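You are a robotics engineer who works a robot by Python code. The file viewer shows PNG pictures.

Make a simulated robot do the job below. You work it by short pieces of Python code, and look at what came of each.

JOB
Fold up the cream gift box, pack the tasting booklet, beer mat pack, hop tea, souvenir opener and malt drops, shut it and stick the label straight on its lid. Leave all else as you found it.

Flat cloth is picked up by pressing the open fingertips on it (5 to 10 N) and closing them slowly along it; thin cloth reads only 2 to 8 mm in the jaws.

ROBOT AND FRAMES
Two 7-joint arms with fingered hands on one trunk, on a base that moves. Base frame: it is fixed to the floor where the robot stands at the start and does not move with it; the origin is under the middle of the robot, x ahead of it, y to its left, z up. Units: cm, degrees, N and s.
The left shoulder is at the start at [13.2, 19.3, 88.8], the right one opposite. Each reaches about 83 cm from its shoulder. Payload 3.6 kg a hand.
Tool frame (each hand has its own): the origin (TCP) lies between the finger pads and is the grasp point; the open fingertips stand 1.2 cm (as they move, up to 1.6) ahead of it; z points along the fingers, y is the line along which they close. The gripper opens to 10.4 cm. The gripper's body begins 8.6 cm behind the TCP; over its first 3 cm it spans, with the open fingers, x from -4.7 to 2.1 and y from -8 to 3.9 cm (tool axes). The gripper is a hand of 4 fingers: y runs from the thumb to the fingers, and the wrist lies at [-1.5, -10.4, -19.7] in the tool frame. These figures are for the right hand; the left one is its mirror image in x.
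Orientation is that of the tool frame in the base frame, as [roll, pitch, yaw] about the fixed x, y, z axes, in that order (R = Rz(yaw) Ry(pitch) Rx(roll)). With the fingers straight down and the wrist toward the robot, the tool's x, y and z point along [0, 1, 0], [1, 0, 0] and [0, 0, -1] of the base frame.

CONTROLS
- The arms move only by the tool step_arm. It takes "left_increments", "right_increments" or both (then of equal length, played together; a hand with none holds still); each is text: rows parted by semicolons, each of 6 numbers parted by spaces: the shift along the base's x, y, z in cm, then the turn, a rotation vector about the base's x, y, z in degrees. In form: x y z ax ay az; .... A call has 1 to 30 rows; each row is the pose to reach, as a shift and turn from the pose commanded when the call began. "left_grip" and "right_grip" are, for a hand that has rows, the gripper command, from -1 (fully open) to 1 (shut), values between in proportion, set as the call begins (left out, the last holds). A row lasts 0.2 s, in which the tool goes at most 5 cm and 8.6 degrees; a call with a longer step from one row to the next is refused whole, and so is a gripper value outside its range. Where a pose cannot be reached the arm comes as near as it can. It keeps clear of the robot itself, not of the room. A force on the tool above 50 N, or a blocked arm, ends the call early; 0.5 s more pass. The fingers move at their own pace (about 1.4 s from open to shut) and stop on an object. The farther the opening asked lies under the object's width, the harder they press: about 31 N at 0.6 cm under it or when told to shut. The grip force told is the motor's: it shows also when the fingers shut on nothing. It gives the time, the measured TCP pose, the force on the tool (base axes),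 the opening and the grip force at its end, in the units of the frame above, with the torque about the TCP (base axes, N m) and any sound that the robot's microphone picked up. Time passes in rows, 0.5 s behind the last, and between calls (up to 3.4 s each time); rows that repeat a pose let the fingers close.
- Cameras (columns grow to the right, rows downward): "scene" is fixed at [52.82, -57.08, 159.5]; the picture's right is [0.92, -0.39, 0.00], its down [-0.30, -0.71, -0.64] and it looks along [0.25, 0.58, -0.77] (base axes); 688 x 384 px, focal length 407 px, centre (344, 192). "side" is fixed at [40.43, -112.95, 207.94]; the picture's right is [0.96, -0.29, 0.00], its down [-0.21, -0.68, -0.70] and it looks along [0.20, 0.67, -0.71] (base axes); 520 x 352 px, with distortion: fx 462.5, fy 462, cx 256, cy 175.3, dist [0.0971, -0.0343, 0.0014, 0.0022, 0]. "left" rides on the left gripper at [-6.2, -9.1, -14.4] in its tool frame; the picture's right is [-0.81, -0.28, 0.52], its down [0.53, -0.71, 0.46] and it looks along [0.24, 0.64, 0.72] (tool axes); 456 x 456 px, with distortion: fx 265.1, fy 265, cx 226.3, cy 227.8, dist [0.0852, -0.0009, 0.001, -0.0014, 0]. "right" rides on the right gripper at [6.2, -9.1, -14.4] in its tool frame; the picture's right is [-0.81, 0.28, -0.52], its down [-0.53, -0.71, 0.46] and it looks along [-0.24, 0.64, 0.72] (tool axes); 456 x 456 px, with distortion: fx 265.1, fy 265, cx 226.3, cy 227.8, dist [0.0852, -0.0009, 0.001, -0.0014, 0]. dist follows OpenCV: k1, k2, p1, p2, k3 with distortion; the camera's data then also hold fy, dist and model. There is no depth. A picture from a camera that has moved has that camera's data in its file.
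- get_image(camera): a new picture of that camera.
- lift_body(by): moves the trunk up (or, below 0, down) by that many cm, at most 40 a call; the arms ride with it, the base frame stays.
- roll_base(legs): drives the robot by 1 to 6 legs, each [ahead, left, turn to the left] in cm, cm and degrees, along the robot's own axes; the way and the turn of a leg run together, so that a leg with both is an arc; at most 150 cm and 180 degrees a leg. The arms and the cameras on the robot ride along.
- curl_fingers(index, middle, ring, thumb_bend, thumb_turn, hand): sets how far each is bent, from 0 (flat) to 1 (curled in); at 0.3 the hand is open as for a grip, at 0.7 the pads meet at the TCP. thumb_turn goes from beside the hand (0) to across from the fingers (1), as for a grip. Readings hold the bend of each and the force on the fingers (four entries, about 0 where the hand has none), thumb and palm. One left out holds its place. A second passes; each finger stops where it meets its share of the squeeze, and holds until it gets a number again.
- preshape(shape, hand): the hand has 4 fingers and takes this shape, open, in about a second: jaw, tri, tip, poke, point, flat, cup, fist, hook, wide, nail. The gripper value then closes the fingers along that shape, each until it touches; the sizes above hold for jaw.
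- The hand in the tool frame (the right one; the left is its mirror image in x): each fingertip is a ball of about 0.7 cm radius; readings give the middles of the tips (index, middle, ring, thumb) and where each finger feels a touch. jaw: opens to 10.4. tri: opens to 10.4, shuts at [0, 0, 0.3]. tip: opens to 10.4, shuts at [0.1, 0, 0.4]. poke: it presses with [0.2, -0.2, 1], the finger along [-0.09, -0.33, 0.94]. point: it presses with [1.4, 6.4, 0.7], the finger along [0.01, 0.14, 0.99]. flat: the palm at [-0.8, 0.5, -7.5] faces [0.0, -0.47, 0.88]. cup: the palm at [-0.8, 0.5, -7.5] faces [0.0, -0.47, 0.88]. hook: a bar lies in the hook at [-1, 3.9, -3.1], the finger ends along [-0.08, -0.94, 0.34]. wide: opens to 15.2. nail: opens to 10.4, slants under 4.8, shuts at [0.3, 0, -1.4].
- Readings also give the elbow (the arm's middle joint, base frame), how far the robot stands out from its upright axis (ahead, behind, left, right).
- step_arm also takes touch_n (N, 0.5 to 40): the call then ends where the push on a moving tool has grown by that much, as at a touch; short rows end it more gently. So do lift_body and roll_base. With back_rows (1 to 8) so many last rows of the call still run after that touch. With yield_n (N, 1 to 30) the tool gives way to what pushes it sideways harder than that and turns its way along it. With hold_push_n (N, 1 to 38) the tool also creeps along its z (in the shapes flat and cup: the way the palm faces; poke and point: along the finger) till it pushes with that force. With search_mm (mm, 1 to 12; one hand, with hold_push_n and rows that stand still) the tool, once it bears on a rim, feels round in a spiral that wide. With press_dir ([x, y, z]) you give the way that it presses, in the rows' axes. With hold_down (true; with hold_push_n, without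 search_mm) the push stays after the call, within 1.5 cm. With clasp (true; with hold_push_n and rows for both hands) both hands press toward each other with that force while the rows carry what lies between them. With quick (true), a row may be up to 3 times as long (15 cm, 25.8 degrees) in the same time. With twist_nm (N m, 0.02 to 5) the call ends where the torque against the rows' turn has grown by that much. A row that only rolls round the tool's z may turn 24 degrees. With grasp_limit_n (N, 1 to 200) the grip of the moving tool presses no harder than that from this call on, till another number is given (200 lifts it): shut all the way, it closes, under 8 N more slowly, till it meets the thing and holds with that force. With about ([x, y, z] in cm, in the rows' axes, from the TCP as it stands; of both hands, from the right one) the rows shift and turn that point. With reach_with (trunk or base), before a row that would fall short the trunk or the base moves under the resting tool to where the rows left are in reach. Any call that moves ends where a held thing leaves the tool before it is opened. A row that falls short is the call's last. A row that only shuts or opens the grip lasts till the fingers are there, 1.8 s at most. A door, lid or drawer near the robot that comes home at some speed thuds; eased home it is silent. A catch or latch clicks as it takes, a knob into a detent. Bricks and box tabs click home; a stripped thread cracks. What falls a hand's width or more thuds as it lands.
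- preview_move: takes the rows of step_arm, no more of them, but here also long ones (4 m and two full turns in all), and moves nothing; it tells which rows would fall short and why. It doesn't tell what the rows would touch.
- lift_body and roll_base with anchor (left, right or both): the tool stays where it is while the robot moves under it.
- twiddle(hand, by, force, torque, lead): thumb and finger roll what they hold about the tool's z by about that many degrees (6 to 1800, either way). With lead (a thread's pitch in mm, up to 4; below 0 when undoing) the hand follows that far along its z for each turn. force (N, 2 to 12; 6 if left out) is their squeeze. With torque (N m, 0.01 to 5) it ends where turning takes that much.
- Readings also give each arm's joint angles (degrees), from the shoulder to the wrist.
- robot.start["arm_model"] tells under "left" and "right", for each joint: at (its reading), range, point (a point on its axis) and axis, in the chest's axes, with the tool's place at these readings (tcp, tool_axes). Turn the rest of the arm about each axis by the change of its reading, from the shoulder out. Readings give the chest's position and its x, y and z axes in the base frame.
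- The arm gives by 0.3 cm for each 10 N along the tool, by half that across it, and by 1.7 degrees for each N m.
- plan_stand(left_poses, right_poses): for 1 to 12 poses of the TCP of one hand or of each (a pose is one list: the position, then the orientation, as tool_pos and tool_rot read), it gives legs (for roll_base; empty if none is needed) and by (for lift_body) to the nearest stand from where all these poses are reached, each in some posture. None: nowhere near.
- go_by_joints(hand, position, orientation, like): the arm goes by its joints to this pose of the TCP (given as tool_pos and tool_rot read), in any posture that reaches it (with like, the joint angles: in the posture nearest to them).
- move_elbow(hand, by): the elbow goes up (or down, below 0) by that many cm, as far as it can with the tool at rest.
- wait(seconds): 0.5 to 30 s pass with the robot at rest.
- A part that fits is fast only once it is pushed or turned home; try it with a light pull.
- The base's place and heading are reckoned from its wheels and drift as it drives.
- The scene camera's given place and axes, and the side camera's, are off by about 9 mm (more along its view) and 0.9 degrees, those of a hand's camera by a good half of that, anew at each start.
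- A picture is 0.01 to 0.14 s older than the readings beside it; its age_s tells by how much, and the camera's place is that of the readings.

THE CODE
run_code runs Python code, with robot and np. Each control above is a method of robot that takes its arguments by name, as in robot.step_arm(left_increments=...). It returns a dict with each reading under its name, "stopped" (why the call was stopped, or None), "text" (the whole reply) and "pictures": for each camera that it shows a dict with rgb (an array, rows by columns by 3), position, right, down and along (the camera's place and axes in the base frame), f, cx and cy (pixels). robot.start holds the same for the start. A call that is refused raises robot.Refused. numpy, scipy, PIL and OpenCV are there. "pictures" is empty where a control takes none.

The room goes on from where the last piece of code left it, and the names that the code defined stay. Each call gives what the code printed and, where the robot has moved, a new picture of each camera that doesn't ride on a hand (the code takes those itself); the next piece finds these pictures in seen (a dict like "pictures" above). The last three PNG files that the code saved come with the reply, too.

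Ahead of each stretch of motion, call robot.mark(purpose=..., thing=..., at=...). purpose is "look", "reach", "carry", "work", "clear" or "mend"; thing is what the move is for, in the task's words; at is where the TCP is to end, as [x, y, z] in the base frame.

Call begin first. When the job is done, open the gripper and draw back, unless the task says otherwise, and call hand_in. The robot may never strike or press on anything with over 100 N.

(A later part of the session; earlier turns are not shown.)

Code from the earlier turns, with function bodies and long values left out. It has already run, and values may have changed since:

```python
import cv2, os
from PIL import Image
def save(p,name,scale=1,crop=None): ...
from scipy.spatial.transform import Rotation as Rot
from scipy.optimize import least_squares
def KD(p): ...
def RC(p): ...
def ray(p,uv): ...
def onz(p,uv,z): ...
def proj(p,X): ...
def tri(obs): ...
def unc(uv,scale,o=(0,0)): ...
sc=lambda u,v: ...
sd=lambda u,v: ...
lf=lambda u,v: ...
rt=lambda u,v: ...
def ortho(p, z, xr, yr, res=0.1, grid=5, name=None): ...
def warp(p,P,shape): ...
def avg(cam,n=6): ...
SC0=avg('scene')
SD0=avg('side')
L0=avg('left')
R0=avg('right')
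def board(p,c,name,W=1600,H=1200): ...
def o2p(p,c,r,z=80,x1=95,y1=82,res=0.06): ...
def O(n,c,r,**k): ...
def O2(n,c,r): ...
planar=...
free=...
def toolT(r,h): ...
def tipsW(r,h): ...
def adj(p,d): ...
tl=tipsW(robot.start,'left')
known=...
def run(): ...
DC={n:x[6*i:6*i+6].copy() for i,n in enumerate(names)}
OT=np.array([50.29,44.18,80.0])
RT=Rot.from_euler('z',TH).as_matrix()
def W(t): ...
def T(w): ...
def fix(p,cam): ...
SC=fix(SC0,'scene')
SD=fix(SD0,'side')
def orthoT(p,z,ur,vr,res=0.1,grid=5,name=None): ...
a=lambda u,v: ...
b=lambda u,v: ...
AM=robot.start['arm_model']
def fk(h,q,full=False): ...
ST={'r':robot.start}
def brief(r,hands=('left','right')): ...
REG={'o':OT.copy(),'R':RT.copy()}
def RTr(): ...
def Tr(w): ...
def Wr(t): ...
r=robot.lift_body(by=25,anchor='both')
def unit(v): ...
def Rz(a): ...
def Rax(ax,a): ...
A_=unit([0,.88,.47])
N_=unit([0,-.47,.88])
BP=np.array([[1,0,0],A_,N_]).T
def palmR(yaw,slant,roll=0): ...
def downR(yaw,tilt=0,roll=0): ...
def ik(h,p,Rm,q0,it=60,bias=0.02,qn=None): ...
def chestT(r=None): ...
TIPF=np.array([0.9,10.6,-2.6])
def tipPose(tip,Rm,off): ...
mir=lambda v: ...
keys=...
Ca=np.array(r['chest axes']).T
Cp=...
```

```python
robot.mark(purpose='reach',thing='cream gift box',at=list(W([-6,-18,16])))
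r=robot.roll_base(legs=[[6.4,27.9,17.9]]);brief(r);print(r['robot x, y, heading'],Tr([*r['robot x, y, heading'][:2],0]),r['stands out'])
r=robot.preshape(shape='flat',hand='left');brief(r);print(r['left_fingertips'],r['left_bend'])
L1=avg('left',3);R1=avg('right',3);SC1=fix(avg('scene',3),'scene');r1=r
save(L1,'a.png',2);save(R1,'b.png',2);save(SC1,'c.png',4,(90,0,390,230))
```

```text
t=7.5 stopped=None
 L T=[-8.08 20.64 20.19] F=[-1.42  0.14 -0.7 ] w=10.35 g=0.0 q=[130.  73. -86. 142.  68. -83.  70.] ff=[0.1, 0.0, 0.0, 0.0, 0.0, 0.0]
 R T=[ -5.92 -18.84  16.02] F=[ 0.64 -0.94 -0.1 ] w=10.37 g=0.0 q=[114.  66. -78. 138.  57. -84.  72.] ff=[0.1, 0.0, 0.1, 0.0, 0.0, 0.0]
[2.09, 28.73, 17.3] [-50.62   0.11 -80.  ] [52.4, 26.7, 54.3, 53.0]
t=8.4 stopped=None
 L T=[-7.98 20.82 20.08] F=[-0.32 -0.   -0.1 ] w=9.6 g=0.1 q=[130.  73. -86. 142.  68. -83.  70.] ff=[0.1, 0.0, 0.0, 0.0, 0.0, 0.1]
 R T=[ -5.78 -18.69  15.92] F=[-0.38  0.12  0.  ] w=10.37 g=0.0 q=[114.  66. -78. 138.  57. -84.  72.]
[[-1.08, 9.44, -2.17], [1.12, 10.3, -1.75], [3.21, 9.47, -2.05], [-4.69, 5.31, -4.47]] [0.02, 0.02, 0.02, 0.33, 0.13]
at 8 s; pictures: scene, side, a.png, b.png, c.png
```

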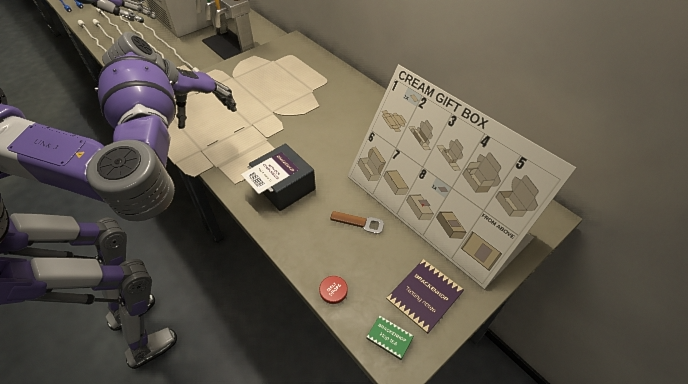

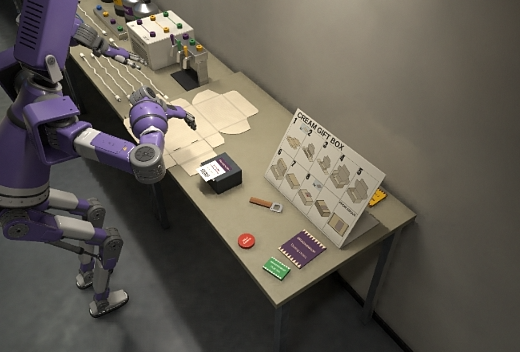

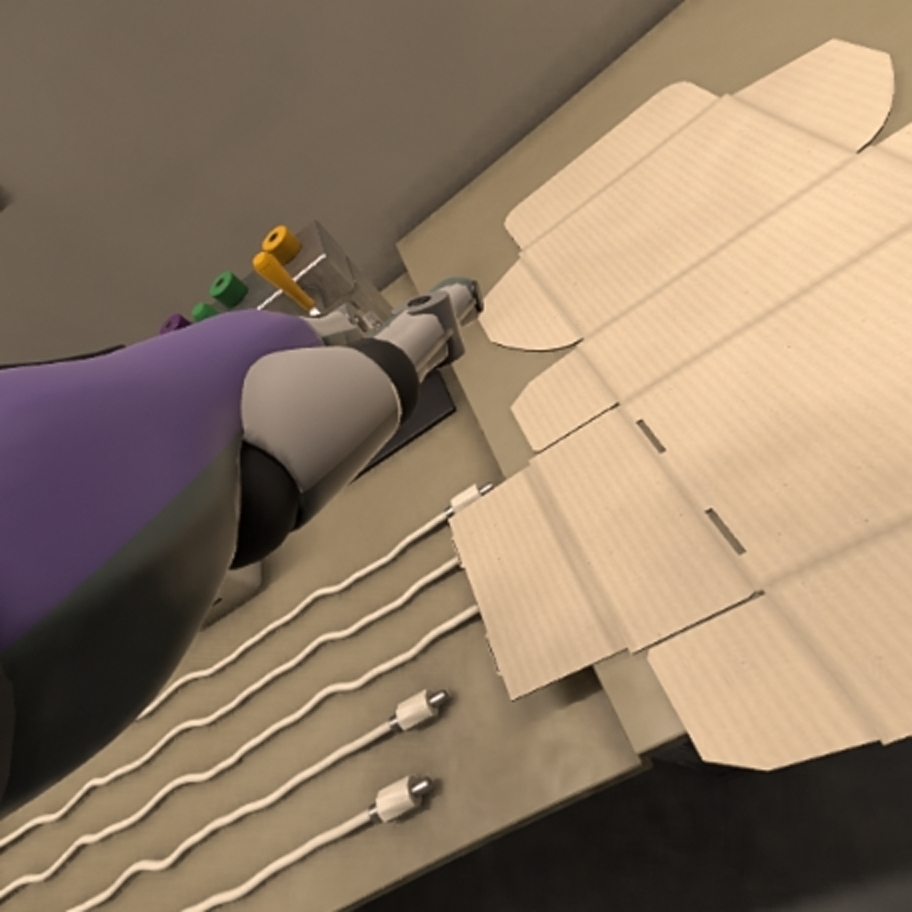

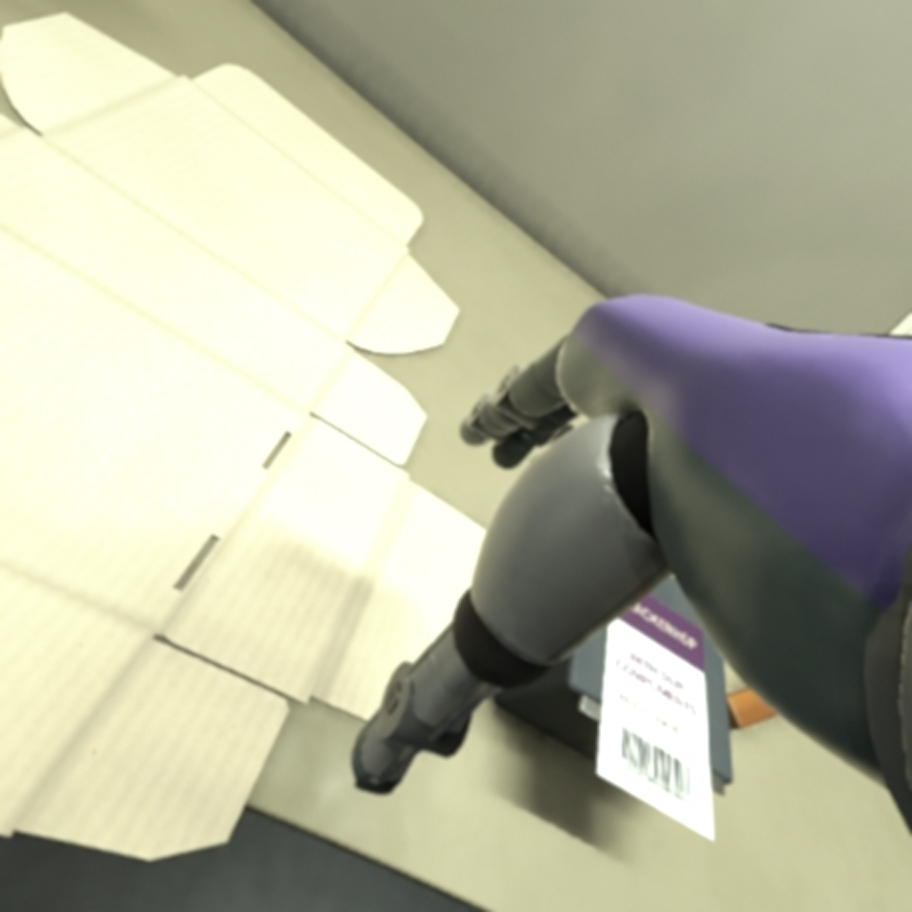

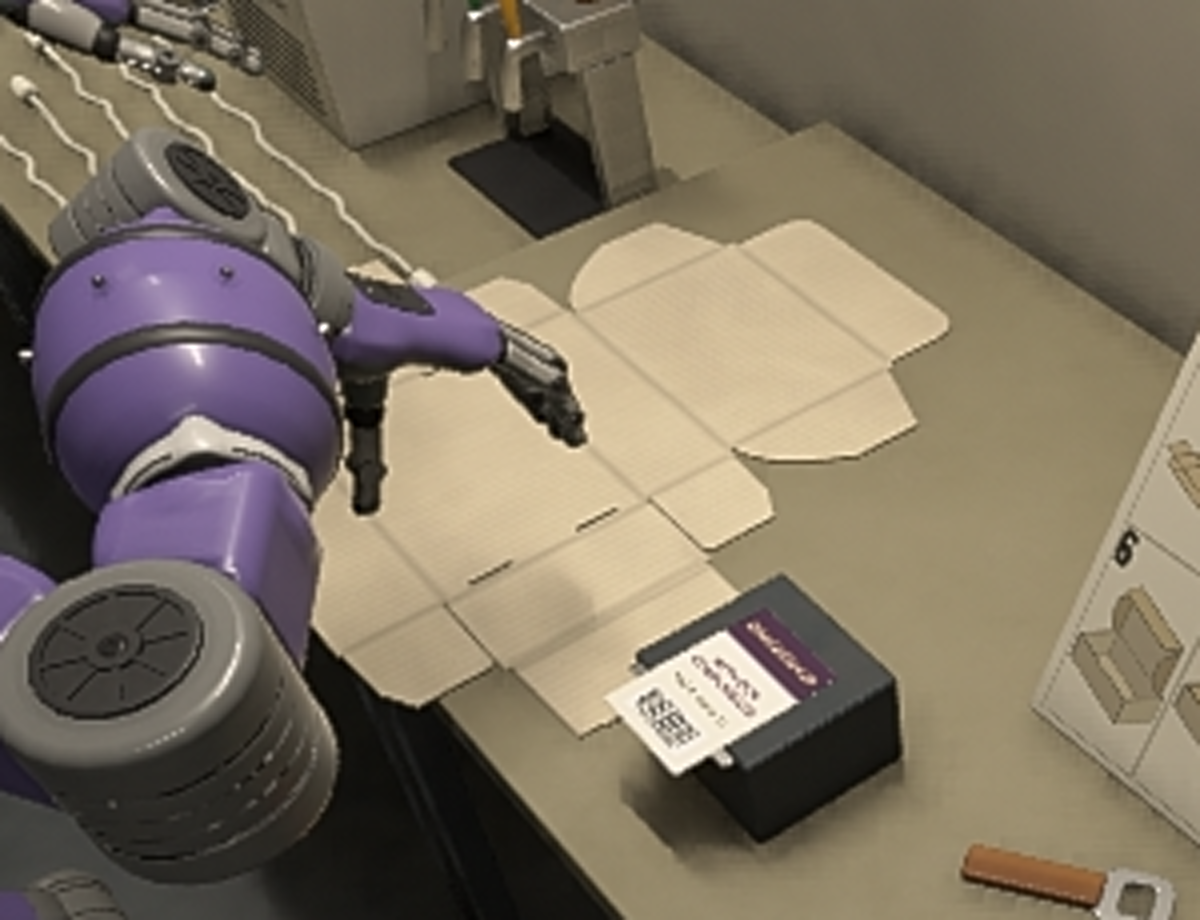

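```python
def adjc(p,d):
    q=dict(p);M=RC(p).T
    q['position']=np.array(p['position'])+M@d[:3]
    M2=M@Rot.from_rotvec(np.radians(d[3:])).as_matrix()
    q['right'],q['down'],q['along']=M2.T; return q
def toT(p,o,Rm):
    q=dict(p);q['position']=(np.array(p['position'])-o)@Rm
    q['right'],q['down'],q['along']=RC(p)@Rm; return q
h2=lambda u,v:unc((u,v),2)
# blank points by name (u,|v|), side +1 left / -1 right
BP0={'baseB':(8.1,12),'baseF':(-8.1,12),'slotB':(4.2,11.4),'slotF':(-4.2,11.4),'tipB':(7.3,28.2),'tipF':(-7.3,28.2),'earBo':(8.3,19.2),'earFo':(-8.3,19.2),'earFc':(-13.8,19.2),'earFc2':(-15.3,16.5),'fwTop':(-15.8,11.8),'lidH':(15.7,11.3),'lidT':(31.1,10.9),'flap':(28,18)}
OB=[('L1','baseB',1,h2(618,405)),('L1','baseF',1,h2(762,592)),('L1','slotB',1,h2(650,436)),('L1','slotF',1,h2(726,531)),('L1','tipB',1,h2(449,518)),('L1','tipF',1,h2(512,699)),('L1','earBo',1,h2(535,451)),('L1','earFo',1,h2(649,651)),('L1','earFc',1,h2(700,757)),('L1','earFc2',1,h2(767,770)),('L1','fwTop',1,h2(884,743)),('L1','lidH',1,h2(582,340)),('L1','lidH',-1,h2(858,151)),('L1','lidT',1,h2(523,250)),('L1','lidT',-1,h2(727,95)),('L1','flap',-1,h2(834,39)),('L1','flap',1,h2(479,316)),
('R1','baseB',-1,h2(312,414)),('R1','baseF',-1,h2(157,637)),('R1','slotB',-1,h2(277,449)),('R1','slotF',-1,h2(196,562)),('R1','earFo',-1,h2(289,704)),('R1','earFc',-1,h2(226,842)),('R1','earFc2',-1,h2(152,860)),('R1','fwTop',-1,h2(13,835)),('R1','lidH',-1,h2(348,343)),('R1','lidH',1,h2(41,133)),('R1','lidT',-1,h2(409,247)),('R1','lidT',1,h2(187,76)),('R1','flap',-1,h2(459,311)),('R1','flap',1,h2(66,12)),('R1','earBo',-1,h2(403,465))]
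mp={'tipF':('tipF',-1),'slotLB':('slotB',1),'baseBL':('baseB',1),'baseBR':('baseB',-1),'baseFR':('baseF',-1),'slotRB':('slotB',-1),'slotRF':('slotF',-1),'earFRc':('earFc',-1),'earFRo':('earFo',-1),'earBLo':('earBo',1),'lidTL':('lidT',1),'lidTR':('lidT',-1),'flapR':('flap',-1),'flapL':('flap',1),'tipBL':('tipB',1)}
for k,(n,sg) in mp.items():
    for c,uv in planar[k]: OB.append((c,n,sg,uv))
free2={k:list(v) for k,v in free.items()}
free2['labelFL'].append(('R1',h2(597,772)));free2['labelFR'].append(('R1',h2(713,839)))
free2['tabBL']=[('L1',h2(397,243)),('sc',unc((1003,183),6,(130,0))),('sd',unc((1032,463),9,(125,20)))]
free2['plug']=[('L1',h2(466,499)),('sc',unc((395,417),6,(130,0))),('sd',unc((370,691),9,(125,20)))]
free2['tapTop']=[('L1',h2(264,263)),('sd',unc((543,243),9,(125,20)))]
s4=lambda u,v:unc((u,v),4,(90,0))
tl1=tipsW(r1,'left');tr1=tipsW(r1,'right')
KN=[(0,X,n,uv,1.5) for X,n,uv in known]+[(1,tr1[3],'sc',s4(367,503),1.2),(1,tl1[3],'sc',s4(201,77),1.2),(1,tr1[3],'R1',h2(376,775),3),(1,tr1[0],'R1',h2(476,430),2.5),(1,tr1[1],'R1',h2(508,452),2.5),(1,tl1[3],'L1',h2(463,298),3),(0,tl[3],'l',h2(521,781),3),(0,tl[0],'l',h2(425,434),2.5),(0,tl[1],'l',h2(392,457),2.5)]
bn=list(BP0)
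def unpack(x):
    d=x[:24].reshape(4,6);o0=x[24:27];R0_=Rz(x[27]);o1=np.r_[x[28:30],x[26]];R1_=Rz(x[30])
    C={'sc':toT(adj(SC0,d[0]),o0,R0_),'sd':toT(adj(SD0,d[1]),o0,R0_),'l':toT(adjc(L0,d[2]),o0,R0_),'r':toT(adjc(R0,d[3]),o0,R0_),'L1':toT(adjc(L1,d[2]),o1,R1_),'R1':toT(adjc(R1,d[3]),o1,R1_)}
    B=dict(zip(bn,x[31:31+2*len(bn)].reshape(-1,2)));Pf=x[31+2*len(bn):].reshape(-1,3)
    return d,(o0,R0_),(o1,R1_),C,B,Pf
def f(x):
    d,f0,f1,C,B,Pf=unpack(x);r_=[]
    for i in range(4):
        s_=1 if i<2 else .55; r_+=list(d[i,:3]/(.7*s_))+list(d[i,3:]/(.55*s_))
    r_+=list((x[28:30]-x[24:26])/1.5)+[(x[30]-x[27])/1.0,(B['baseB'][0]+B['baseF'][0])/.01]
    for c,n,sg,uv in OB: r_+=list((proj(C[c],[B[n][0],sg*B[n][1],0])[0]-uv)/(.5 if c[0]=='s' else .8))
    for X,v in zip(Pf,free2.values()):
        for n,uv in v: r_+=list((proj(C[n],X)[0]-uv)/.8)
    for k,X,n,uv,sg in KN:
        o,Rm=(f0,f1)[k]; r_+=list((proj(C[n],(X-o)@Rm)[0]-uv)/sg)
    return np.array(r_)
x0=np.r_[DC['sc'],DC['sd'],np.zeros(12),OT,17.9,OT[:2],17.9,np.ravel(list(BP0.values())),np.zeros(3*len(free2))]
C=unpack(x0)[3];x0[31+2*len(bn):]=np.ravel([tri([(C[n],uv) for n,uv in v])[0] for v in free2.values()])
s=least_squares(f,x0,loss='soft_l1');d,f0,f1,C,B,Pf=unpack(s.x)
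print(d,s.x[24:31],np.sqrt(np.mean(s.fun**2)),s.fun[-2*len(KN):]);print(B)
for k,X in zip(free2,Pf):print(k,X)
MT={'left':d[2].copy(),'right':d[3].copy()};FIX={'scene':C['sc'],'side':C['sd']}
REG['o'],REG['R']=f1
print(np.sqrt(np.diag(np.linalg.inv(s.jac.T@s.jac)))[24:31])
```

```text
[[-1.22  0.13 -1.29 -0.21 -0.16  0.43]
 [-0.07 -0.14  0.44 -0.05  0.05 -0.1 ]
 [-0.25 -0.04  0.14 -0.09  0.46 -0.18]
 [ 0.23 -0.09  0.38  0.43 -0.42  0.1 ]] [50.61 44.35 79.97 18.07 50.77 44.26 17.57] 0.6568768317495495 [-1.49  0.55 -0.86  0.08 -0.47  0.23 -0.6   0.8  -0.35 -0.15  0.27 -0.93  1.37 -2.59 -0.13  0.59  0.12  1.19 -1.99  0.4  -0.7  -2.8   0.33  0.8   0.8   0.55]
{'baseB': array([ 8.13, 11.97]), 'baseF': array([-8.13, 11.95]), 'slotB': array([ 4.23, 11.46]), 'slotF': array([-4.23, 11.39]), 'tipB': array([ 7.39, 28.22]), 'tipF': array([-7.32, 28.19]), 'earBo': array([ 8.48, 19.22]), 'earFo': array([-8.4 , 19.15]), 'earFc': array([-13.91,  19.28]), 'earFc2': array([-15.21,  16.85]), 'fwTop': array([-15.72,  11.89]), 'lidH': array([15.99, 11.15]), 'lidT': array([31.15, 10.84]), 'flap': array([28.01, 17.88])}
dispTopBR [  6.9  -42.84   7.16]
labelFR [ -6.82 -40.68   7.31]
labelFL [ -6.82 -32.95   7.37]
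labelBL [  4.47 -33.02   7.28]
labelBR [  4.22 -40.76   7.38]
boardBL [ 15.86 -45.     0.31]
boardTR [ 31.84 -86.69  26.44]
boardTL [ 31.11 -44.21  26.24]
boardBR [ 16.9  -87.06   0.25]
hole [ 10.39 -60.5    0.51]
tin [ -6.92 -66.74   0.63]
bookBL [ 12.37 -73.88   0.31]
tabBL [49.48 22.29 -0.3 ]
plug [10.06 27.04 -2.47]
tapTop [24.02 28.42 18.29]
[0.2  0.23 0.2  0.24 0.15 0.11 0.19]
at 8 s; pictures: none, as the robot has not moved
```

```python
def onplane(p,uv,X0,n):
    o,d=ray(p,uv);return o+d*((X0-o)@n)/(d@n)
p0,Rm0=toolT(robot.start,'left');p0=(p0-f0[0])@f0[1];Rm0=f0[1].T@Rm0
for n,uv,x in [('iMCP',(418,222),-1.1),('iPIP',(483,292),-.9),('iDIP',(522,325),-.7),('iTip',(541,345),-.6),('mMCP',(428,187),1.1),('mPIP',(519,243),1.1),('mDIP',(545,300),1.1),('tBase',(255,212),-1),('tMCP',(252,320),-.5),('tIP',(253,375),-.2),('tTip',(255,408),0),('palmTopWr',(200,72),1.5),('palmTopK',(405,140),1.5),('flangeTop',(150,15),1.5),('flangeBot',(75,180),-1)]:
    X=onplane(FIX['scene'],unc(uv,5,(85,45)),p0+Rm0[:,0]*x,Rm0[:,0]);print(n,(X-p0)@Rm0)
def look(cam,n=2):
    p=avg(cam,n)
    if cam in FIX: q=dict(FIX[cam]);q['rgb']=p['rgb'];return q
    return toT(adjc(p,MT[cam]),REG['o'],REG['R'])
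SD1=look('side',4)
save(SD1,'a.png',10,(65,15,165,85))
```

```text
iMCP [-1.1   3.39 -7.5 ]
iPIP [-0.9   4.78 -3.41]
iDIP [-0.7   5.8  -1.17]
iTip [-0.6   6.25  0.16]
mMCP [ 1.1   4.1  -7.54]
mPIP [ 1.1   6.76 -3.97]
mDIP [ 1.1   7.   -0.84]
tBase [-1.   -2.16 -9.48]
tMCP [-0.5  -4.13 -4.39]
tIP [-0.2  -5.13 -1.57]
tTip [-0.   -5.7   0.23]
palmTopWr [  1.5   -2.18 -14.19]
palmTopK [ 1.5  3.9 -9.6]
flangeTop [  1.5   -2.93 -16.75]
flangeBot [ -1.    -7.48 -12.41]
at 8 s; pictures: a.png
```

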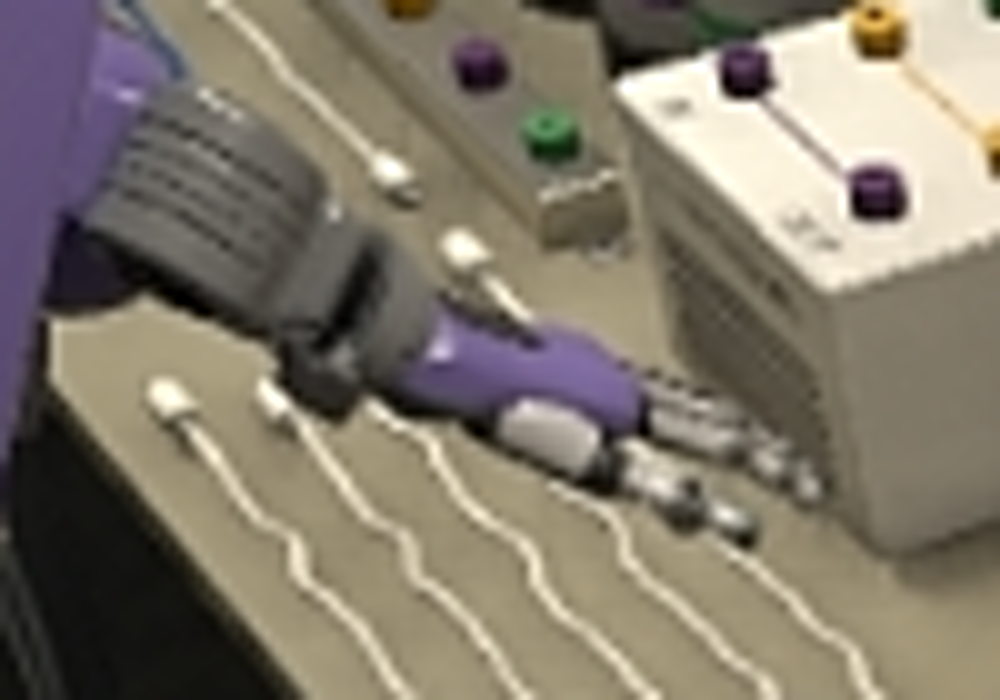

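```python
from scipy.spatial.transform import Slerp
A_=unit([0,.765,.645]);N_=unit([0,-.645,.765]);BP=np.array([[1,0,0],A_,N_]).T
# ---------- box model
BOX=dict(u=0,v=0,yaw=0,z=0,roll=0,pitch=0,front=0,back=0,lid=0,tuck=0,flapL=0,flapR=0,earFL=0,earFR=0,earBL=0,earBR=0,outL=0,outR=0,s1L=0,s1R=0,s2L=0,s2R=0)
def Hinge(p,ax,a):
    M=np.eye(4);Rm=Rax(ax,a);M[:3,:3]=Rm;M[:3,3]=np.array(p)-Rm@np.array(p);return M
def frames(b):
    B_=np.eye(4);B_[:3,:3]=Rz(b['yaw'])@Rax([0,1,0],b['pitch'])@Rax([1,0,0],b['roll']);B_[:3,3]=[b['u'],b['v'],b['z']]
    F={'base':B_}
    F['front']=B_@Hinge([-8.13,0,0],[0,1,0],b['front']);F['back']=B_@Hinge([8.13,0,0],[0,-1,0],b['back'])
    F['lid']=F['back']@Hinge([15.8,0,0],[0,-1,0],b['lid']);F['tuck']=F['lid']@Hinge([31.2,0,0],[0,-1,0],b['tuck'])
    for S_,g in(('L',1),('R',-1)):
        F['flap'+S_]=F['lid']@Hinge([0,g*10.95,0],[g,0,0],b['flap'+S_])
        F['earF'+S_]=F['front']@Hinge([0,g*11.8,0],[g,0,0],b['earF'+S_]);F['earB'+S_]=F['back']@Hinge([0,g*11.8,0],[g,0,0],b['earB'+S_])
        F['out'+S_]=B_@Hinge([0,g*12.05,0],[g,0,0],b['out'+S_]);F['s1'+S_]=F['out'+S_]@Hinge([0,g*19.8,0],[g,0,0],b['s1'+S_]);F['s2'+S_]=F['s1'+S_]@Hinge([0,g*20.55,0],[g,0,0],b['s2'+S_])
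    return F
POLY={'base':[(-8.13,-12.05),(8.13,-12.05),(8.13,12.05),(-8.13,12.05)],'front':[(-8.13,-11.8),(-8.13,11.8),(-15.75,11.8),(-15.75,1.1),(-14.7,.5),(-14.7,-.5),(-15.75,-1.1),(-15.75,-11.8)],'back':[(8.13,-11.8),(15.8,-11.8),(15.8,11.8),(8.13,11.8)],'lid':[(15.8,-10.95),(31.2,-10.95),(31.2,10.95),(15.8,10.95)],'tuck':[(31.2,-10.7),(36.8,-10.7),(38,-10.1),(38.5,-8.9),(38.5,8.9),(38,10.1),(36.8,10.7),(31.2,10.7)]}
for S_,g in(('L',1),('R',-1)):
    for k,pl in {'flap':[(15.95,10.95),(16.1,12.2),(17.3,14.2),(19.5,16.2),(22.6,17.9),(28.05,17.9),(30.4,10.95)],'earF':[(-8.4,11.8),(-8.4,19.2),(-13.9,19.2),(-15.2,16.85),(-15.5,11.8)],'earB':[(8.4,11.8),(8.4,19.2),(13.9,19.2),(15.2,16.85),(15.5,11.8)],'out':[(-8.1,12.05),(8.1,12.05),(8.1,19.8),(-8.1,19.8)],'s1':[(-7.75,19.8),(7.75,19.8),(7.75,20.55),(-7.75,20.55)],'s2':[(-7.75,20.55),(7.75,20.55),(7.35,28.2),(-7.35,28.2)]}.items(): POLY[k+S_]=[(a_,g*b_) for a_,b_ in pl]
def xf(M,P): P=np.atleast_2d(P);return P@M[:3,:3].T+M[:3,3]
def _samp(pl):
    pl=np.array(pl,'f4');pts=[]
    for a_,b_ in zip(pl,np.roll(pl,-1,0)):
        n=max(2,int(np.linalg.norm(b_-a_)/.3));pts+=list(np.linspace(a_,b_,n))
    for x in np.arange(pl[:,0].min(),pl[:,0].max(),.4):
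        for y in np.arange(pl[:,1].min(),pl[:,1].max(),.4):
            if cv2.pointPolygonTest(pl,(float(x),float(y)),False)>0:pts.append([x,y])
    pts=np.array(pts,float);return np.c_[pts,np.zeros(len(pts))]
SAMP={k:_samp(v) for k,v in POLY.items()}
def cub(u,v,z,st=.8):
    g=[np.linspace(a_,b_,max(2,int((b_-a_)/st))) for a_,b_ in(u,v,z)];P=[]
    for i in range(3):
        for e in(0,-1):
            gg=list(g);gg[i]=[g[i][e]];P.append(np.stack(np.meshgrid(*gg),-1).reshape(-1,3))
    return np.vstack(P)
_t=np.linspace(0,1,40)[:,None,None];_v=np.linspace(-87,-44.3,50)[None,:,None]
OBST={'disp':cub((-3.8,7),(-42.9,-31),(0,7.2)),'label':cub((-6.9,4.4),(-40.7,-33),(7.3,7.4)),'tower':cub((21.5,34.5),(26.5,47),(-3,19)),'cooler':cub((15.5,40),(52,80),(-3,18),1.5),'table':cub((-12.6,49.5),(-91,22.3),(-3.4,-.2),1.0),'table2':cub((-12.6,49),(23,70),(-4,-2.6),1.2),
'board':np.vstack([(np.array([16.3,0,.2])*(1-_t)+np.array([31.5,0,26.4])*_t+_v*np.array([0,1,0])).reshape(-1,3),(np.array([36.5,0,.2])*(1-_t)+np.array([27,0,18.5])*_t+_v*np.array([0,1,0])).reshape(-1,3)])}
from scipy.spatial import cKDTree
OTREE={k:cKDTree(v) for k,v in OBST.items()}
def overlay(p,b=None,name=None,scale=2,crop=None,pts=None,only=None):
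    b=b or BOX;im=p['rgb'];o=np.zeros(2)
    if crop: im=im[crop[1]:crop[3],crop[0]:crop[2]];o=np.array(crop[:2])
    im=cv2.resize(im,None,fx=scale,fy=scale,interpolation=cv2.INTER_CUBIC);F=frames(b)
    px=lambda X:((proj(p,X)-o+.5)*scale-.5)
    for k,pl in POLY.items():
        if only is not None and k not in only: continue
        pl=np.array(pl);E=np.vstack([np.linspace(a_,b_,7) for a_,b_ in zip(pl,np.roll(pl,-1,0))]);X=xf(F[k],np.c_[E,np.zeros(len(E))])
        Xc=(X-p['position'])@RC(p).T;ok=(Xc[:,2]>2)&(np.hypot(Xc[:,0],Xc[:,1])<1.5*Xc[:,2]);U=px(X)
        for i in range(len(U)-1):
            if ok[i] and ok[i+1]: cv2.line(im,tuple((U[i]*8).astype(int).tolist()),tuple((U[i+1]*8).astype(int).tolist()),(0,90,255),1,cv2.LINE_AA,3)
    if pts is not None:
        for q in px(pts): cv2.circle(im,tuple(q.astype(int).tolist()),3,(255,0,0),1)
    if name: Image.fromarray(im).save(name)
    return im
# ---------- hand model (right hand; left mirrored)
TIPS={'flat':np.array([[1.08,9.44,-2.17],[-1.12,10.3,-1.75],[-3.21,9.47,-2.05],[4.69,5.31,-4.47]]),'open':np.array([[.65,5.85,.25],[-1.1,5.9,.4],[-2.8,5.95,0],[0,-5.9,.2]]),'shut':np.array([[.6,.7,.4],[-1.1,.7,.4],[-2.7,.8,0],[0,-.8,.3]])}
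def jaw(w): t=w/10.4;return TIPS['shut']*(1-t)+TIPS['open']*t
KN_=np.array([[1.1,2.8,-7.8],[-1.1,3.3,-7.6],[-3.3,2.8,-7.8]]);LEN=[8.65,9.05,8.75]
def spheres(h,tips):
    out=[]
    def cap(n,a_,b_,r0,r1=None):
        r1=r1 or r0;k=max(2,int(np.linalg.norm(np.subtract(b_,a_))/(.6*min(r0,r1)))+1)
        for t in np.linspace(0,1,k): out.append((n,*(np.array(a_)*(1-t)+np.array(b_)*t),r0*(1-t)+r1*t))
    for i,n in enumerate(('idx','mid','ring')):
        K=KN_[i];v=tips[i]-K;D=np.linalg.norm(v);l2=LEN[i]-4.5;x=(D*D+4.5**2-l2*l2)/(2*D);y=np.sqrt(max(0,4.5**2-x*x));e=v/D
        pip=K+e*min(x,4.5)+unit(np.cross(e,[1,0,0]))*y
        cap(n+'P',K,pip,.95);cap(n,pip,tips[i],.9,.7)
    tb=np.array([1.2,-2.6,-9.6]);m=tb+(tips[3]-tb)*.52;cap('thP',tb,m,1.5,1.3);cap('th',m,tips[3],1.1,.75)
    for x in(.8,-1.1,-3.1):cap('palm',[x,2.2,-8.6],[x,-4,-12],1.7)
    cap('wrist',[-1.5,-7.4,-15.7],[-1.5,-10.4,-19.7],4.6,5.2);out.append(('cam',6.2,-9.8,-15.2,2.6))
    N=np.array([o[0] for o in out]);Q=np.array([o[1:] for o in out],float)
    if h=='left':Q[:,0]*=-1
    return N,Q
def clear(h,pose,tips,b=None,lim=1.0,other=None,elbow=None):
    N,Q=spheres(h,tips);X=pose[0]+Q[:,:3]@pose[1].T;rr=Q[:,3];res={}
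    if elbow is not None:
        w=X[N=='wrist'][-1];X=np.vstack([X,np.linspace(w,elbow,8)[1:]]);rr=np.r_[rr,[5.5,6.5,7,7,6,6,6.5]];N=np.r_[N,['arm']*7]
    F=frames(b or BOX)
    for k in POLY:
        Mi=np.linalg.inv(F[k]);d=STREE[k].query(xf(Mi,X))[0]-rr;i=d.argmin()
        if d[i]<lim:res[k]=(str(N[i]),round(float(d[i]),1))
    for k,t in OTREE.items():
        d=t.query(X)[0]-rr;i=d.argmin()
        if d[i]<lim:res[k]=(str(N[i]),round(float(d[i]),1))
    if other is not None:
        N2,Q2=spheres('left' if h=='right' else 'right',other[1]);X2=other[0][0]+Q2[:,:3]@other[0][1].T
        D=np.linalg.norm(X[:,None]-X2[None],axis=2)-rr[:,None]-Q2[:,3][None];i,j=np.unravel_index(D.argmin(),D.shape)
        if D[i,j]<lim+1.5:res['other']=(str(N[i]),str(N2[j]),round(float(D[i,j]),1))
    return res
STREE={k:cKDTree(v) for k,v in SAMP.items()}
# ---------- motion
def meas(h,r=None):
    p,Rm=toolT(r or ST['r'],h);return Tr(p),RTr().T@Rm
def tipsT(h,r=None):
    r=r or ST['r'];p,Rm=meas(h,r);return p+np.array(r[h+'_fingertips'])@Rm.T
def tipsL(h):
    t=np.array(ST['r'][h+'_fingertips'],float)
    if h=='left':t[:,0]*=-1
    return t
CMD={h:meas(h) for h in('left','right')}
def sync(*hs):
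    for h in hs or('left','right'):CMD[h]=meas(h)
def path(start,wps,off=(0,0,0),step=3.5,ang=7,n=None,smooth=0):
    """wps: (point, R) of the tool point 'off'; gives TCP rows"""
    off=np.array(off,float);Pp=[start[0]+start[1]@off]+[np.array(w[0],float) for w in wps];Rs=[start[1]]
    for w in wps:Rs.append(Rs[-1] if w[1] is None else w[1])
    Pp=np.array(Pp);RR=Rot.from_matrix(np.array(Rs));tc=Pp-RR.apply(off)
    c=[max(np.linalg.norm(tc[i+1]-tc[i])/step,np.linalg.norm(Pp[i+1]-Pp[i])/step,np.degrees((RR[i+1]*RR[i].inv()).magnitude())/ang,1e-4) for i in range(len(wps))]
    s_=np.r_[0,np.cumsum(c)];n=n or max(1,int(np.ceil(s_[-1]-1e-3)));t=np.linspace(0,s_[-1],n+1)
    P_=np.stack([np.interp(t,s_,Pp[:,i]) for i in range(3)],1);R_=Slerp(s_,RR)(np.clip(t,0,s_[-1]))
    for _ in range(smooth):P_[1:-1]=.25*P_[:-2]+.5*P_[1:-1]+.25*P_[2:]
    return [(P_[i]-R_[i].apply(off),R_[i].as_matrix()) for i in range(1,n+1)]
def inc(h,rows):
    p0,R0_=CMD[h];Rw=RTr()
    return ';'.join(' '.join('%.3f'%a_ for a_ in np.r_[Rw@(p-p0),Rw@np.degrees(Rot.from_matrix(Rm@R0_.T).as_rotvec())]) for p,Rm in rows)
def go(left=None,right=None,quiet=False,**kw):
    n=max(len(left or[]),len(right or[]));a={}
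    for h,rows in(('left',left),('right',right)):
        if rows:a[h+'_increments']=inc(h,rows+[rows[-1]]*(n-len(rows)))
    r=robot.step_arm(**a,**kw);ST['r']=r
    for h,rows in(('left',left),('right',right)):
        if rows:
            m=meas(h)
            if r['stopped'] or any(k in kw for k in('hold_push_n','yield_n','reach_with')) or np.linalg.norm(m[0]-rows[-1][0])>1.2:
                CMD[h]=m
            else:CMD[h]=rows[-1]
            print('  ',h,'err',m[0]-rows[-1][0],round(np.degrees(Rot.from_matrix(m[1]@rows[-1][1].T).magnitude()),1))
    if not quiet:brief(r)
    return r
def prev(left=None,right=None):
    n=max(len(left or[]),len(right or[]));a={}
    for h,rows in(('left',left),('right',right)):
        if rows:a[h+'_increments']=inc(h,rows+[rows[-1]]*(n-len(rows)))
    print('preview:',robot.preview_move(**a)['text'])
def check(h,rows,tips,b=None,lim=.8,other=None,q=None,every=1,verbose=False):
    Cp,Ca=chestT();q=np.array(ST['r'][h+'_joint angles'] if q is None else q,float);last=None
    for i,(p,Rm) in enumerate(rows):
        q,e=ik(h,Ca.T@(p-Cp),Ca.T@Rm,q);el=Ca@fk(h,q,True)[2][3]+Cp
        bb=b[i] if isinstance(b,list) else b
        c=clear(h,(p,Rm),tips,bb,lim,other,el)
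        if (c and i%every==0) or e>.3 or verbose or i==len(rows)-1:print('   ',i,p.round(1),c,('IK %.1f'%e if e>.3 else ''),q.round(0) if(e>.3 or verbose or i==len(rows)-1) else '')
    return q
def mark(pu,th,at): robot.mark(purpose=pu,thing=th,at=[round(float(a_),1) for a_ in Wr(at)])
TL=mir(TIPS['flat'][1]);TR_=TIPS['flat'][1].copy()
Rhold=downR(60,5)
rowsR=path(CMD['right'],[([1,-4,7],Rhold),([2,-2,2.2],Rhold)],smooth=2)
RF=palmR(-32,12)
rowsL=path(CMD['left'],[([-17,12,11],palmR(-20,25)),([-20,8,0],RF),([-18,6.5,-2.4],RF),([-14.2,5,-2.4],RF)],off=TL,smooth=1)
print(len(rowsR),len(rowsL))
check('right',rowsR,TIPS['open']);qL=check('left',rowsL,TIPS['flat']);prev(rowsL,rowsR)
overlay(look('left'),name='a.png');
```

```text
11 13
    10 [ 2.  -2.   2.2] {'base': ('th', 0.7)}  [102.  39. -90. 100.  73. -40.   2.]
    0 [-11.2  19.9  18.2] {} IK 1.9 [132.  74. -91. 144.  68. -79.  69.]
    1 [-13.9  19.   16.2] {} IK 4.4 [135.  76. -98. 144.  69. -73.  66.]
    2 [-16.5  18.   14.2] {} IK 6.6 [ 135.   78. -103.  144.   69.  -67.   61.]
    3 [-19.   17.1  12.3] {} IK 8.7 [ 130.   83. -106.  144.   68.  -57.   52.]
    4 [-21.6  16.1  10.3] {} IK 10.2 [ 114.   94. -105.  144.   64.  -35.   37.]
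    5 [-24.   15.1   8.4] {} IK 10.5 [ 123.  109. -147.  144.  -46.   -9.  108.]
    6 [-25.9  14.2   6.1] {} IK 9.0 [  63.   86. -119.  144.  -82.  -55.  123.]
    7 [-26.7  13.5   3. ] {} IK 6.1 [  50.   79. -111.  144.  -78.  -61.  111.]
    8 [-27.1  12.8  -0.4] {} IK 3.0 [  48.   75. -107.  144.  -72.  -60.  104.]
    12 [-21.8   8.4  -8.8] {'table': ('ring', 0.7)}  [  53.   60. -103.  130.  -62.  -54.  101.]
preview: left hand would fall short: row 1, 2, 3, 4, 5, 6, 7, 8, 9, 10, 11, 12, 13 (row 1: joint 4 at its end (1 is at the shoulder); short by 2.7 cm and 3.0 degrees; another posture of the arm reaches the last pose; with reach_with the robot looks for a place from which the rows are in reach)
left fingertips at the last pose, as now bent (base frame): [[34.1, 42.8, 77.6], [35.8, 44.6, 77.6], [35.3, 46.9, 77.5], [28.7, 40.6, 77.7]]
right fingertips at the last pose, as now bent (base frame): [[53.9, 48.6, 82.5], [55.6, 48.4, 82.4], [57.2, 48.0, 82.8], [51.9, 37.1, 81.6]]
at 8 s; pictures: scene, side, a.png
```

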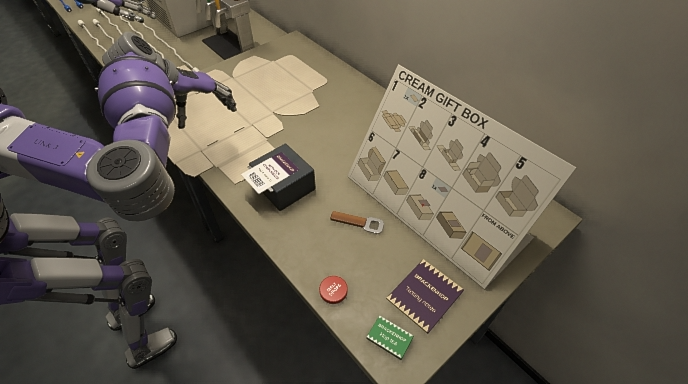

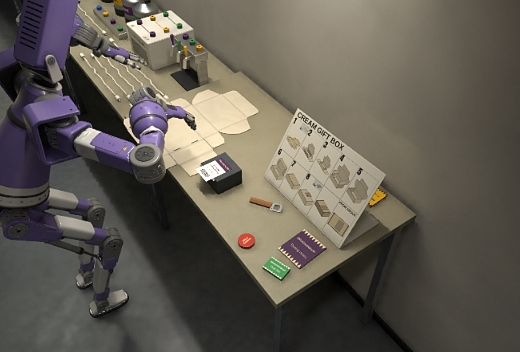

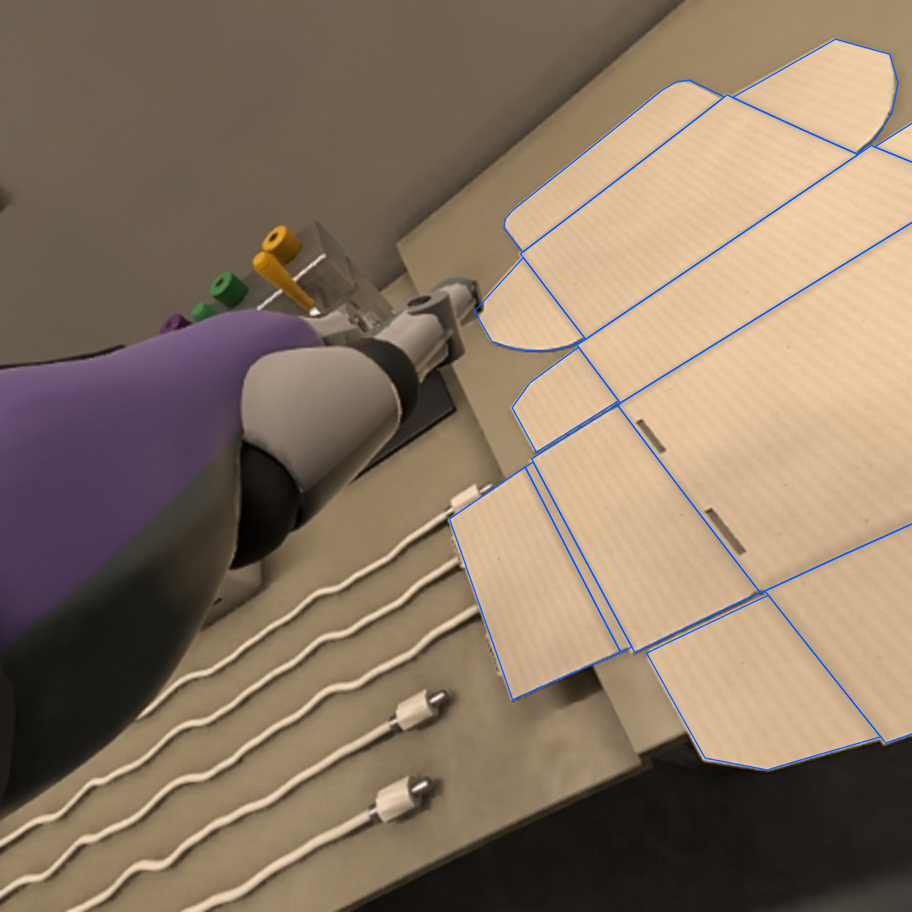

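```python
WRL=np.array([1.5,-10.4,-19.7]);WRR=mir(WRL)
RF=palmR(-40,12)
def wr(tip,Rm,off=TL,w=WRL): return (np.array(tip,float)+Rm@(w-off),Rm)
rowsL=path(CMD['left'],[wr([-1,13,10],palmR(-35,28)),wr([-12,9,4],palmR(-44,14)),wr([-17.8,7.5,1.2],palmR(-44,11)),wr([-17.8,7,-2.2],RF),wr([-14.2,5,-2.3],RF)],off=WRL,step=3.3,smooth=0)
print(len(rowsL));qL=check('left',rowsL,TIPS['flat']);prev(rowsL,rowsR)
def fwtip(a,rad=5.8,v=5,off=.9):
    a=np.radians(a);return np.array([-8.13-rad*np.cos(a)-off*np.sin(a),v,rad*np.sin(a)-off*np.cos(a)])
angs=[0,10,20,30,40,50,60,70,80,90,100,108]
ring=mir(TIPS['flat'][2])
arc=[(fwtip(a_,v=6.5)-RF@ring,RF) for a_ in angs]
check('left',arc,TIPS['flat'],[dict(BOX,front=a_) for a_ in angs],q=qL,other=((np.array([2,-2,1.2]),Rhold),TIPS['open']),verbose=True)
```

```text
15
    12 [-24.6  12.   -6.5] {'front': ('ring', 0.6)}  
    14 [-21.2   9.4  -8.7] {'table': ('ring', 0.4)}  [  62.   65. -108.  128.  -65.  -44.  106.]
preview: every row is in reach
left fingertips at the last pose, as now bent (base frame): [[33.9, 43.0, 77.7], [35.8, 44.6, 77.7], [35.7, 46.9, 77.6], [28.2, 41.6, 77.8]]
right fingertips at the last pose, as now bent (base frame): [[53.9, 48.6, 82.5], [55.6, 48.4, 82.4], [57.2, 48.0, 82.8], [51.9, 37.1, 81.6]]
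    0 [-21.7   8.8  -7.2] {'front': ('ring', -0.5)}  [  62.   65. -108.  132.  -62.  -45.  102.]
    1 [-21.7   8.8  -6.2] {'front': ('ring', -0.1), 'table': ('ring', 0.8)}  [  63.   67. -108.  134.  -61.  -45.  101.]
    2 [-21.6   8.8  -5.1] {'front': ('ring', 0.2)}  [  64.   68. -108.  136.  -59.  -45.   99.]
    3 [-21.3   8.8  -4.2] {'front': ('ring', 0.2)}  [  65.   69. -108.  138.  -57.  -45.   98.]
    4 [-20.9   8.8  -3.2] {'front': ('ring', 0.2)}  [  66.   69. -107.  139.  -55.  -45.   96.]
    5 [-20.3   8.8  -2.4] {'front': ('ring', 0.2)}  [  68.   70. -107.  140.  -52.  -44.   95.]
    6 [-19.5   8.8  -1.7] {'front': ('ring', 0.2)}  [  70.   70. -106.  141.  -50.  -43.   94.]
    7 [-18.7   8.8  -1.1] {'front': ('ring', 0.2)}  [  71.   71. -106.  142.  -47.  -42.   93.]
    8 [-17.7   8.8  -0.7] {'front': ('ring', 0.2)}  [  73.   71. -105.  141.  -44.  -42.   92.]
    9 [-16.8   8.8  -0.5] {'front': ('ring', 0.2)}  [  75.   70. -104.  141.  -42.  -41.   92.]
    10 [-15.7   8.8  -0.4] {'front': ('ring', 0.2)}  [  76.   70. -104.  140.  -40.  -39.   91.]
    11 [-14.9   8.8  -0.5] {'front': ('ring', 0.2)}  [  77.   69. -103.  139.  -38.  -39.   92.]
at 8 s; pictures: scene, side
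```

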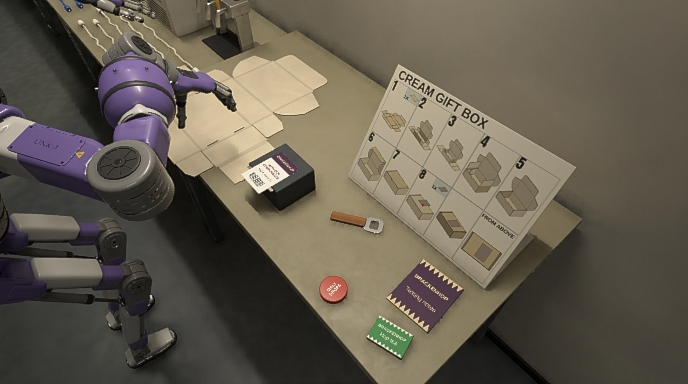

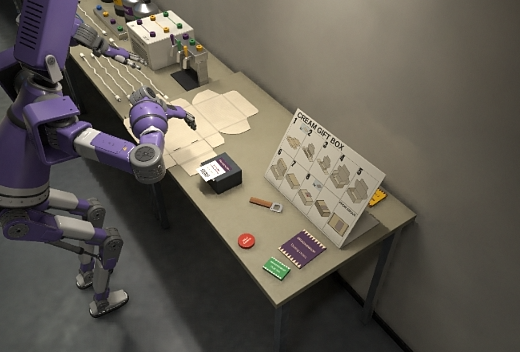

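```python
rowsL=path(CMD['left'],[wr([-1,13,10],palmR(-35,28)),wr([-12,9,4],palmR(-44,14)),wr([-18.2,7.5,1.2],palmR(-44,11)),wr([-18.2,7,-2.2],RF),wr([-14.5,5,-2.4],RF)],off=WRL,step=3.3)
Rhold=downR(60,2)
rowsR=path(CMD['right'],[([1,-4,7],Rhold),([2,-2,1.8],Rhold)],smooth=2,n=len(rowsL))
mark('reach','cream gift box: floor and front wall',rowsL[-1][0])
r=go(rowsL,rowsR)
mark('work','cream gift box: hold the floor down',[2,-2,1])
r=go(right=[CMD['right']]*6,hold_push_n=8,hold_down=True)
print(tipsT('right'),tipsT('left'))
overlay(look('left'),name='a.png',scale=1.5);overlay(look('right'),name='b.png',scale=1.5);
```

```text
left err [0.02 0.05 0.05] 0.1
   right err [-0.08 -0.06  0.1 ] 0.1
t=11.9 stopped=None
 L T=[-21.52   9.5   -8.75] F=[-0.66 -0.1   0.4 ] w=0.0 g=0.0 q=[  60.   65. -107.  128.  -66.  -44.  106.] ff=[0.0, 0.1, 0.1, 0.1, 0.0, 0.1]
 R T=[ 1.92 -2.06  1.9 ] F=[ 0.16 -0.16  0.5 ] w=10.37 g=0.1 q=[102.  38. -89.  99.  73. -44.   2.] ff=[0.1, 0.0, 0.0, 0.1, 0.1, 0.0]
 left joints allow a turn about the tool's z of: [270.0, -150.0]
 right joints allow a turn about the tool's z of: [170.0, -150.0]
   right err [-0.02  0.06 -0.59] 0.1
t=13.3 stopped=None
 L T=[-21.57   9.52  -8.73] F=[-0.25 -0.13  0.  ] w=0.0 g=0.1 q=[  60.   65. -107.  128.  -66.  -44.  106.] ff=[0.1, 0.0, 0.0, 0.0, 0.0, 0.0]
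 R T=[ 1.98 -1.94  1.21] F=[-0.45  0.56  9.1 ] w=9.87 g=0.2 q=[102.  38. -89.  98.  72. -43.   2.] ff=[0.0, 2.9, 0.0, 0.1, 5.0, 0.0]
 left_mean force: [-0.02, 0.01, -0.02]
 right_mean force: [0.32, -0.07, 4.82]
 right_still pressing with: 8
 right_touch: [None, [-0.82, 6.28, 1.11], None, [-0.07, -6.12, 0.7]]
 right joints allow a turn about the tool's z of: [170.0, -150.0]
[[ 4.26  3.43  1.21]
 [ 5.93  2.62  0.97]
 [ 7.35  1.75  1.37]
 [-1.12 -7.13  0.95]] [[-16.67   3.93  -2.02]
 [-14.53   4.9   -1.99]
 [-13.84   7.32  -2.03]
 [-22.09   4.69  -1.91]]
at 13 s; pictures: scene, side, a.png, b.png
```

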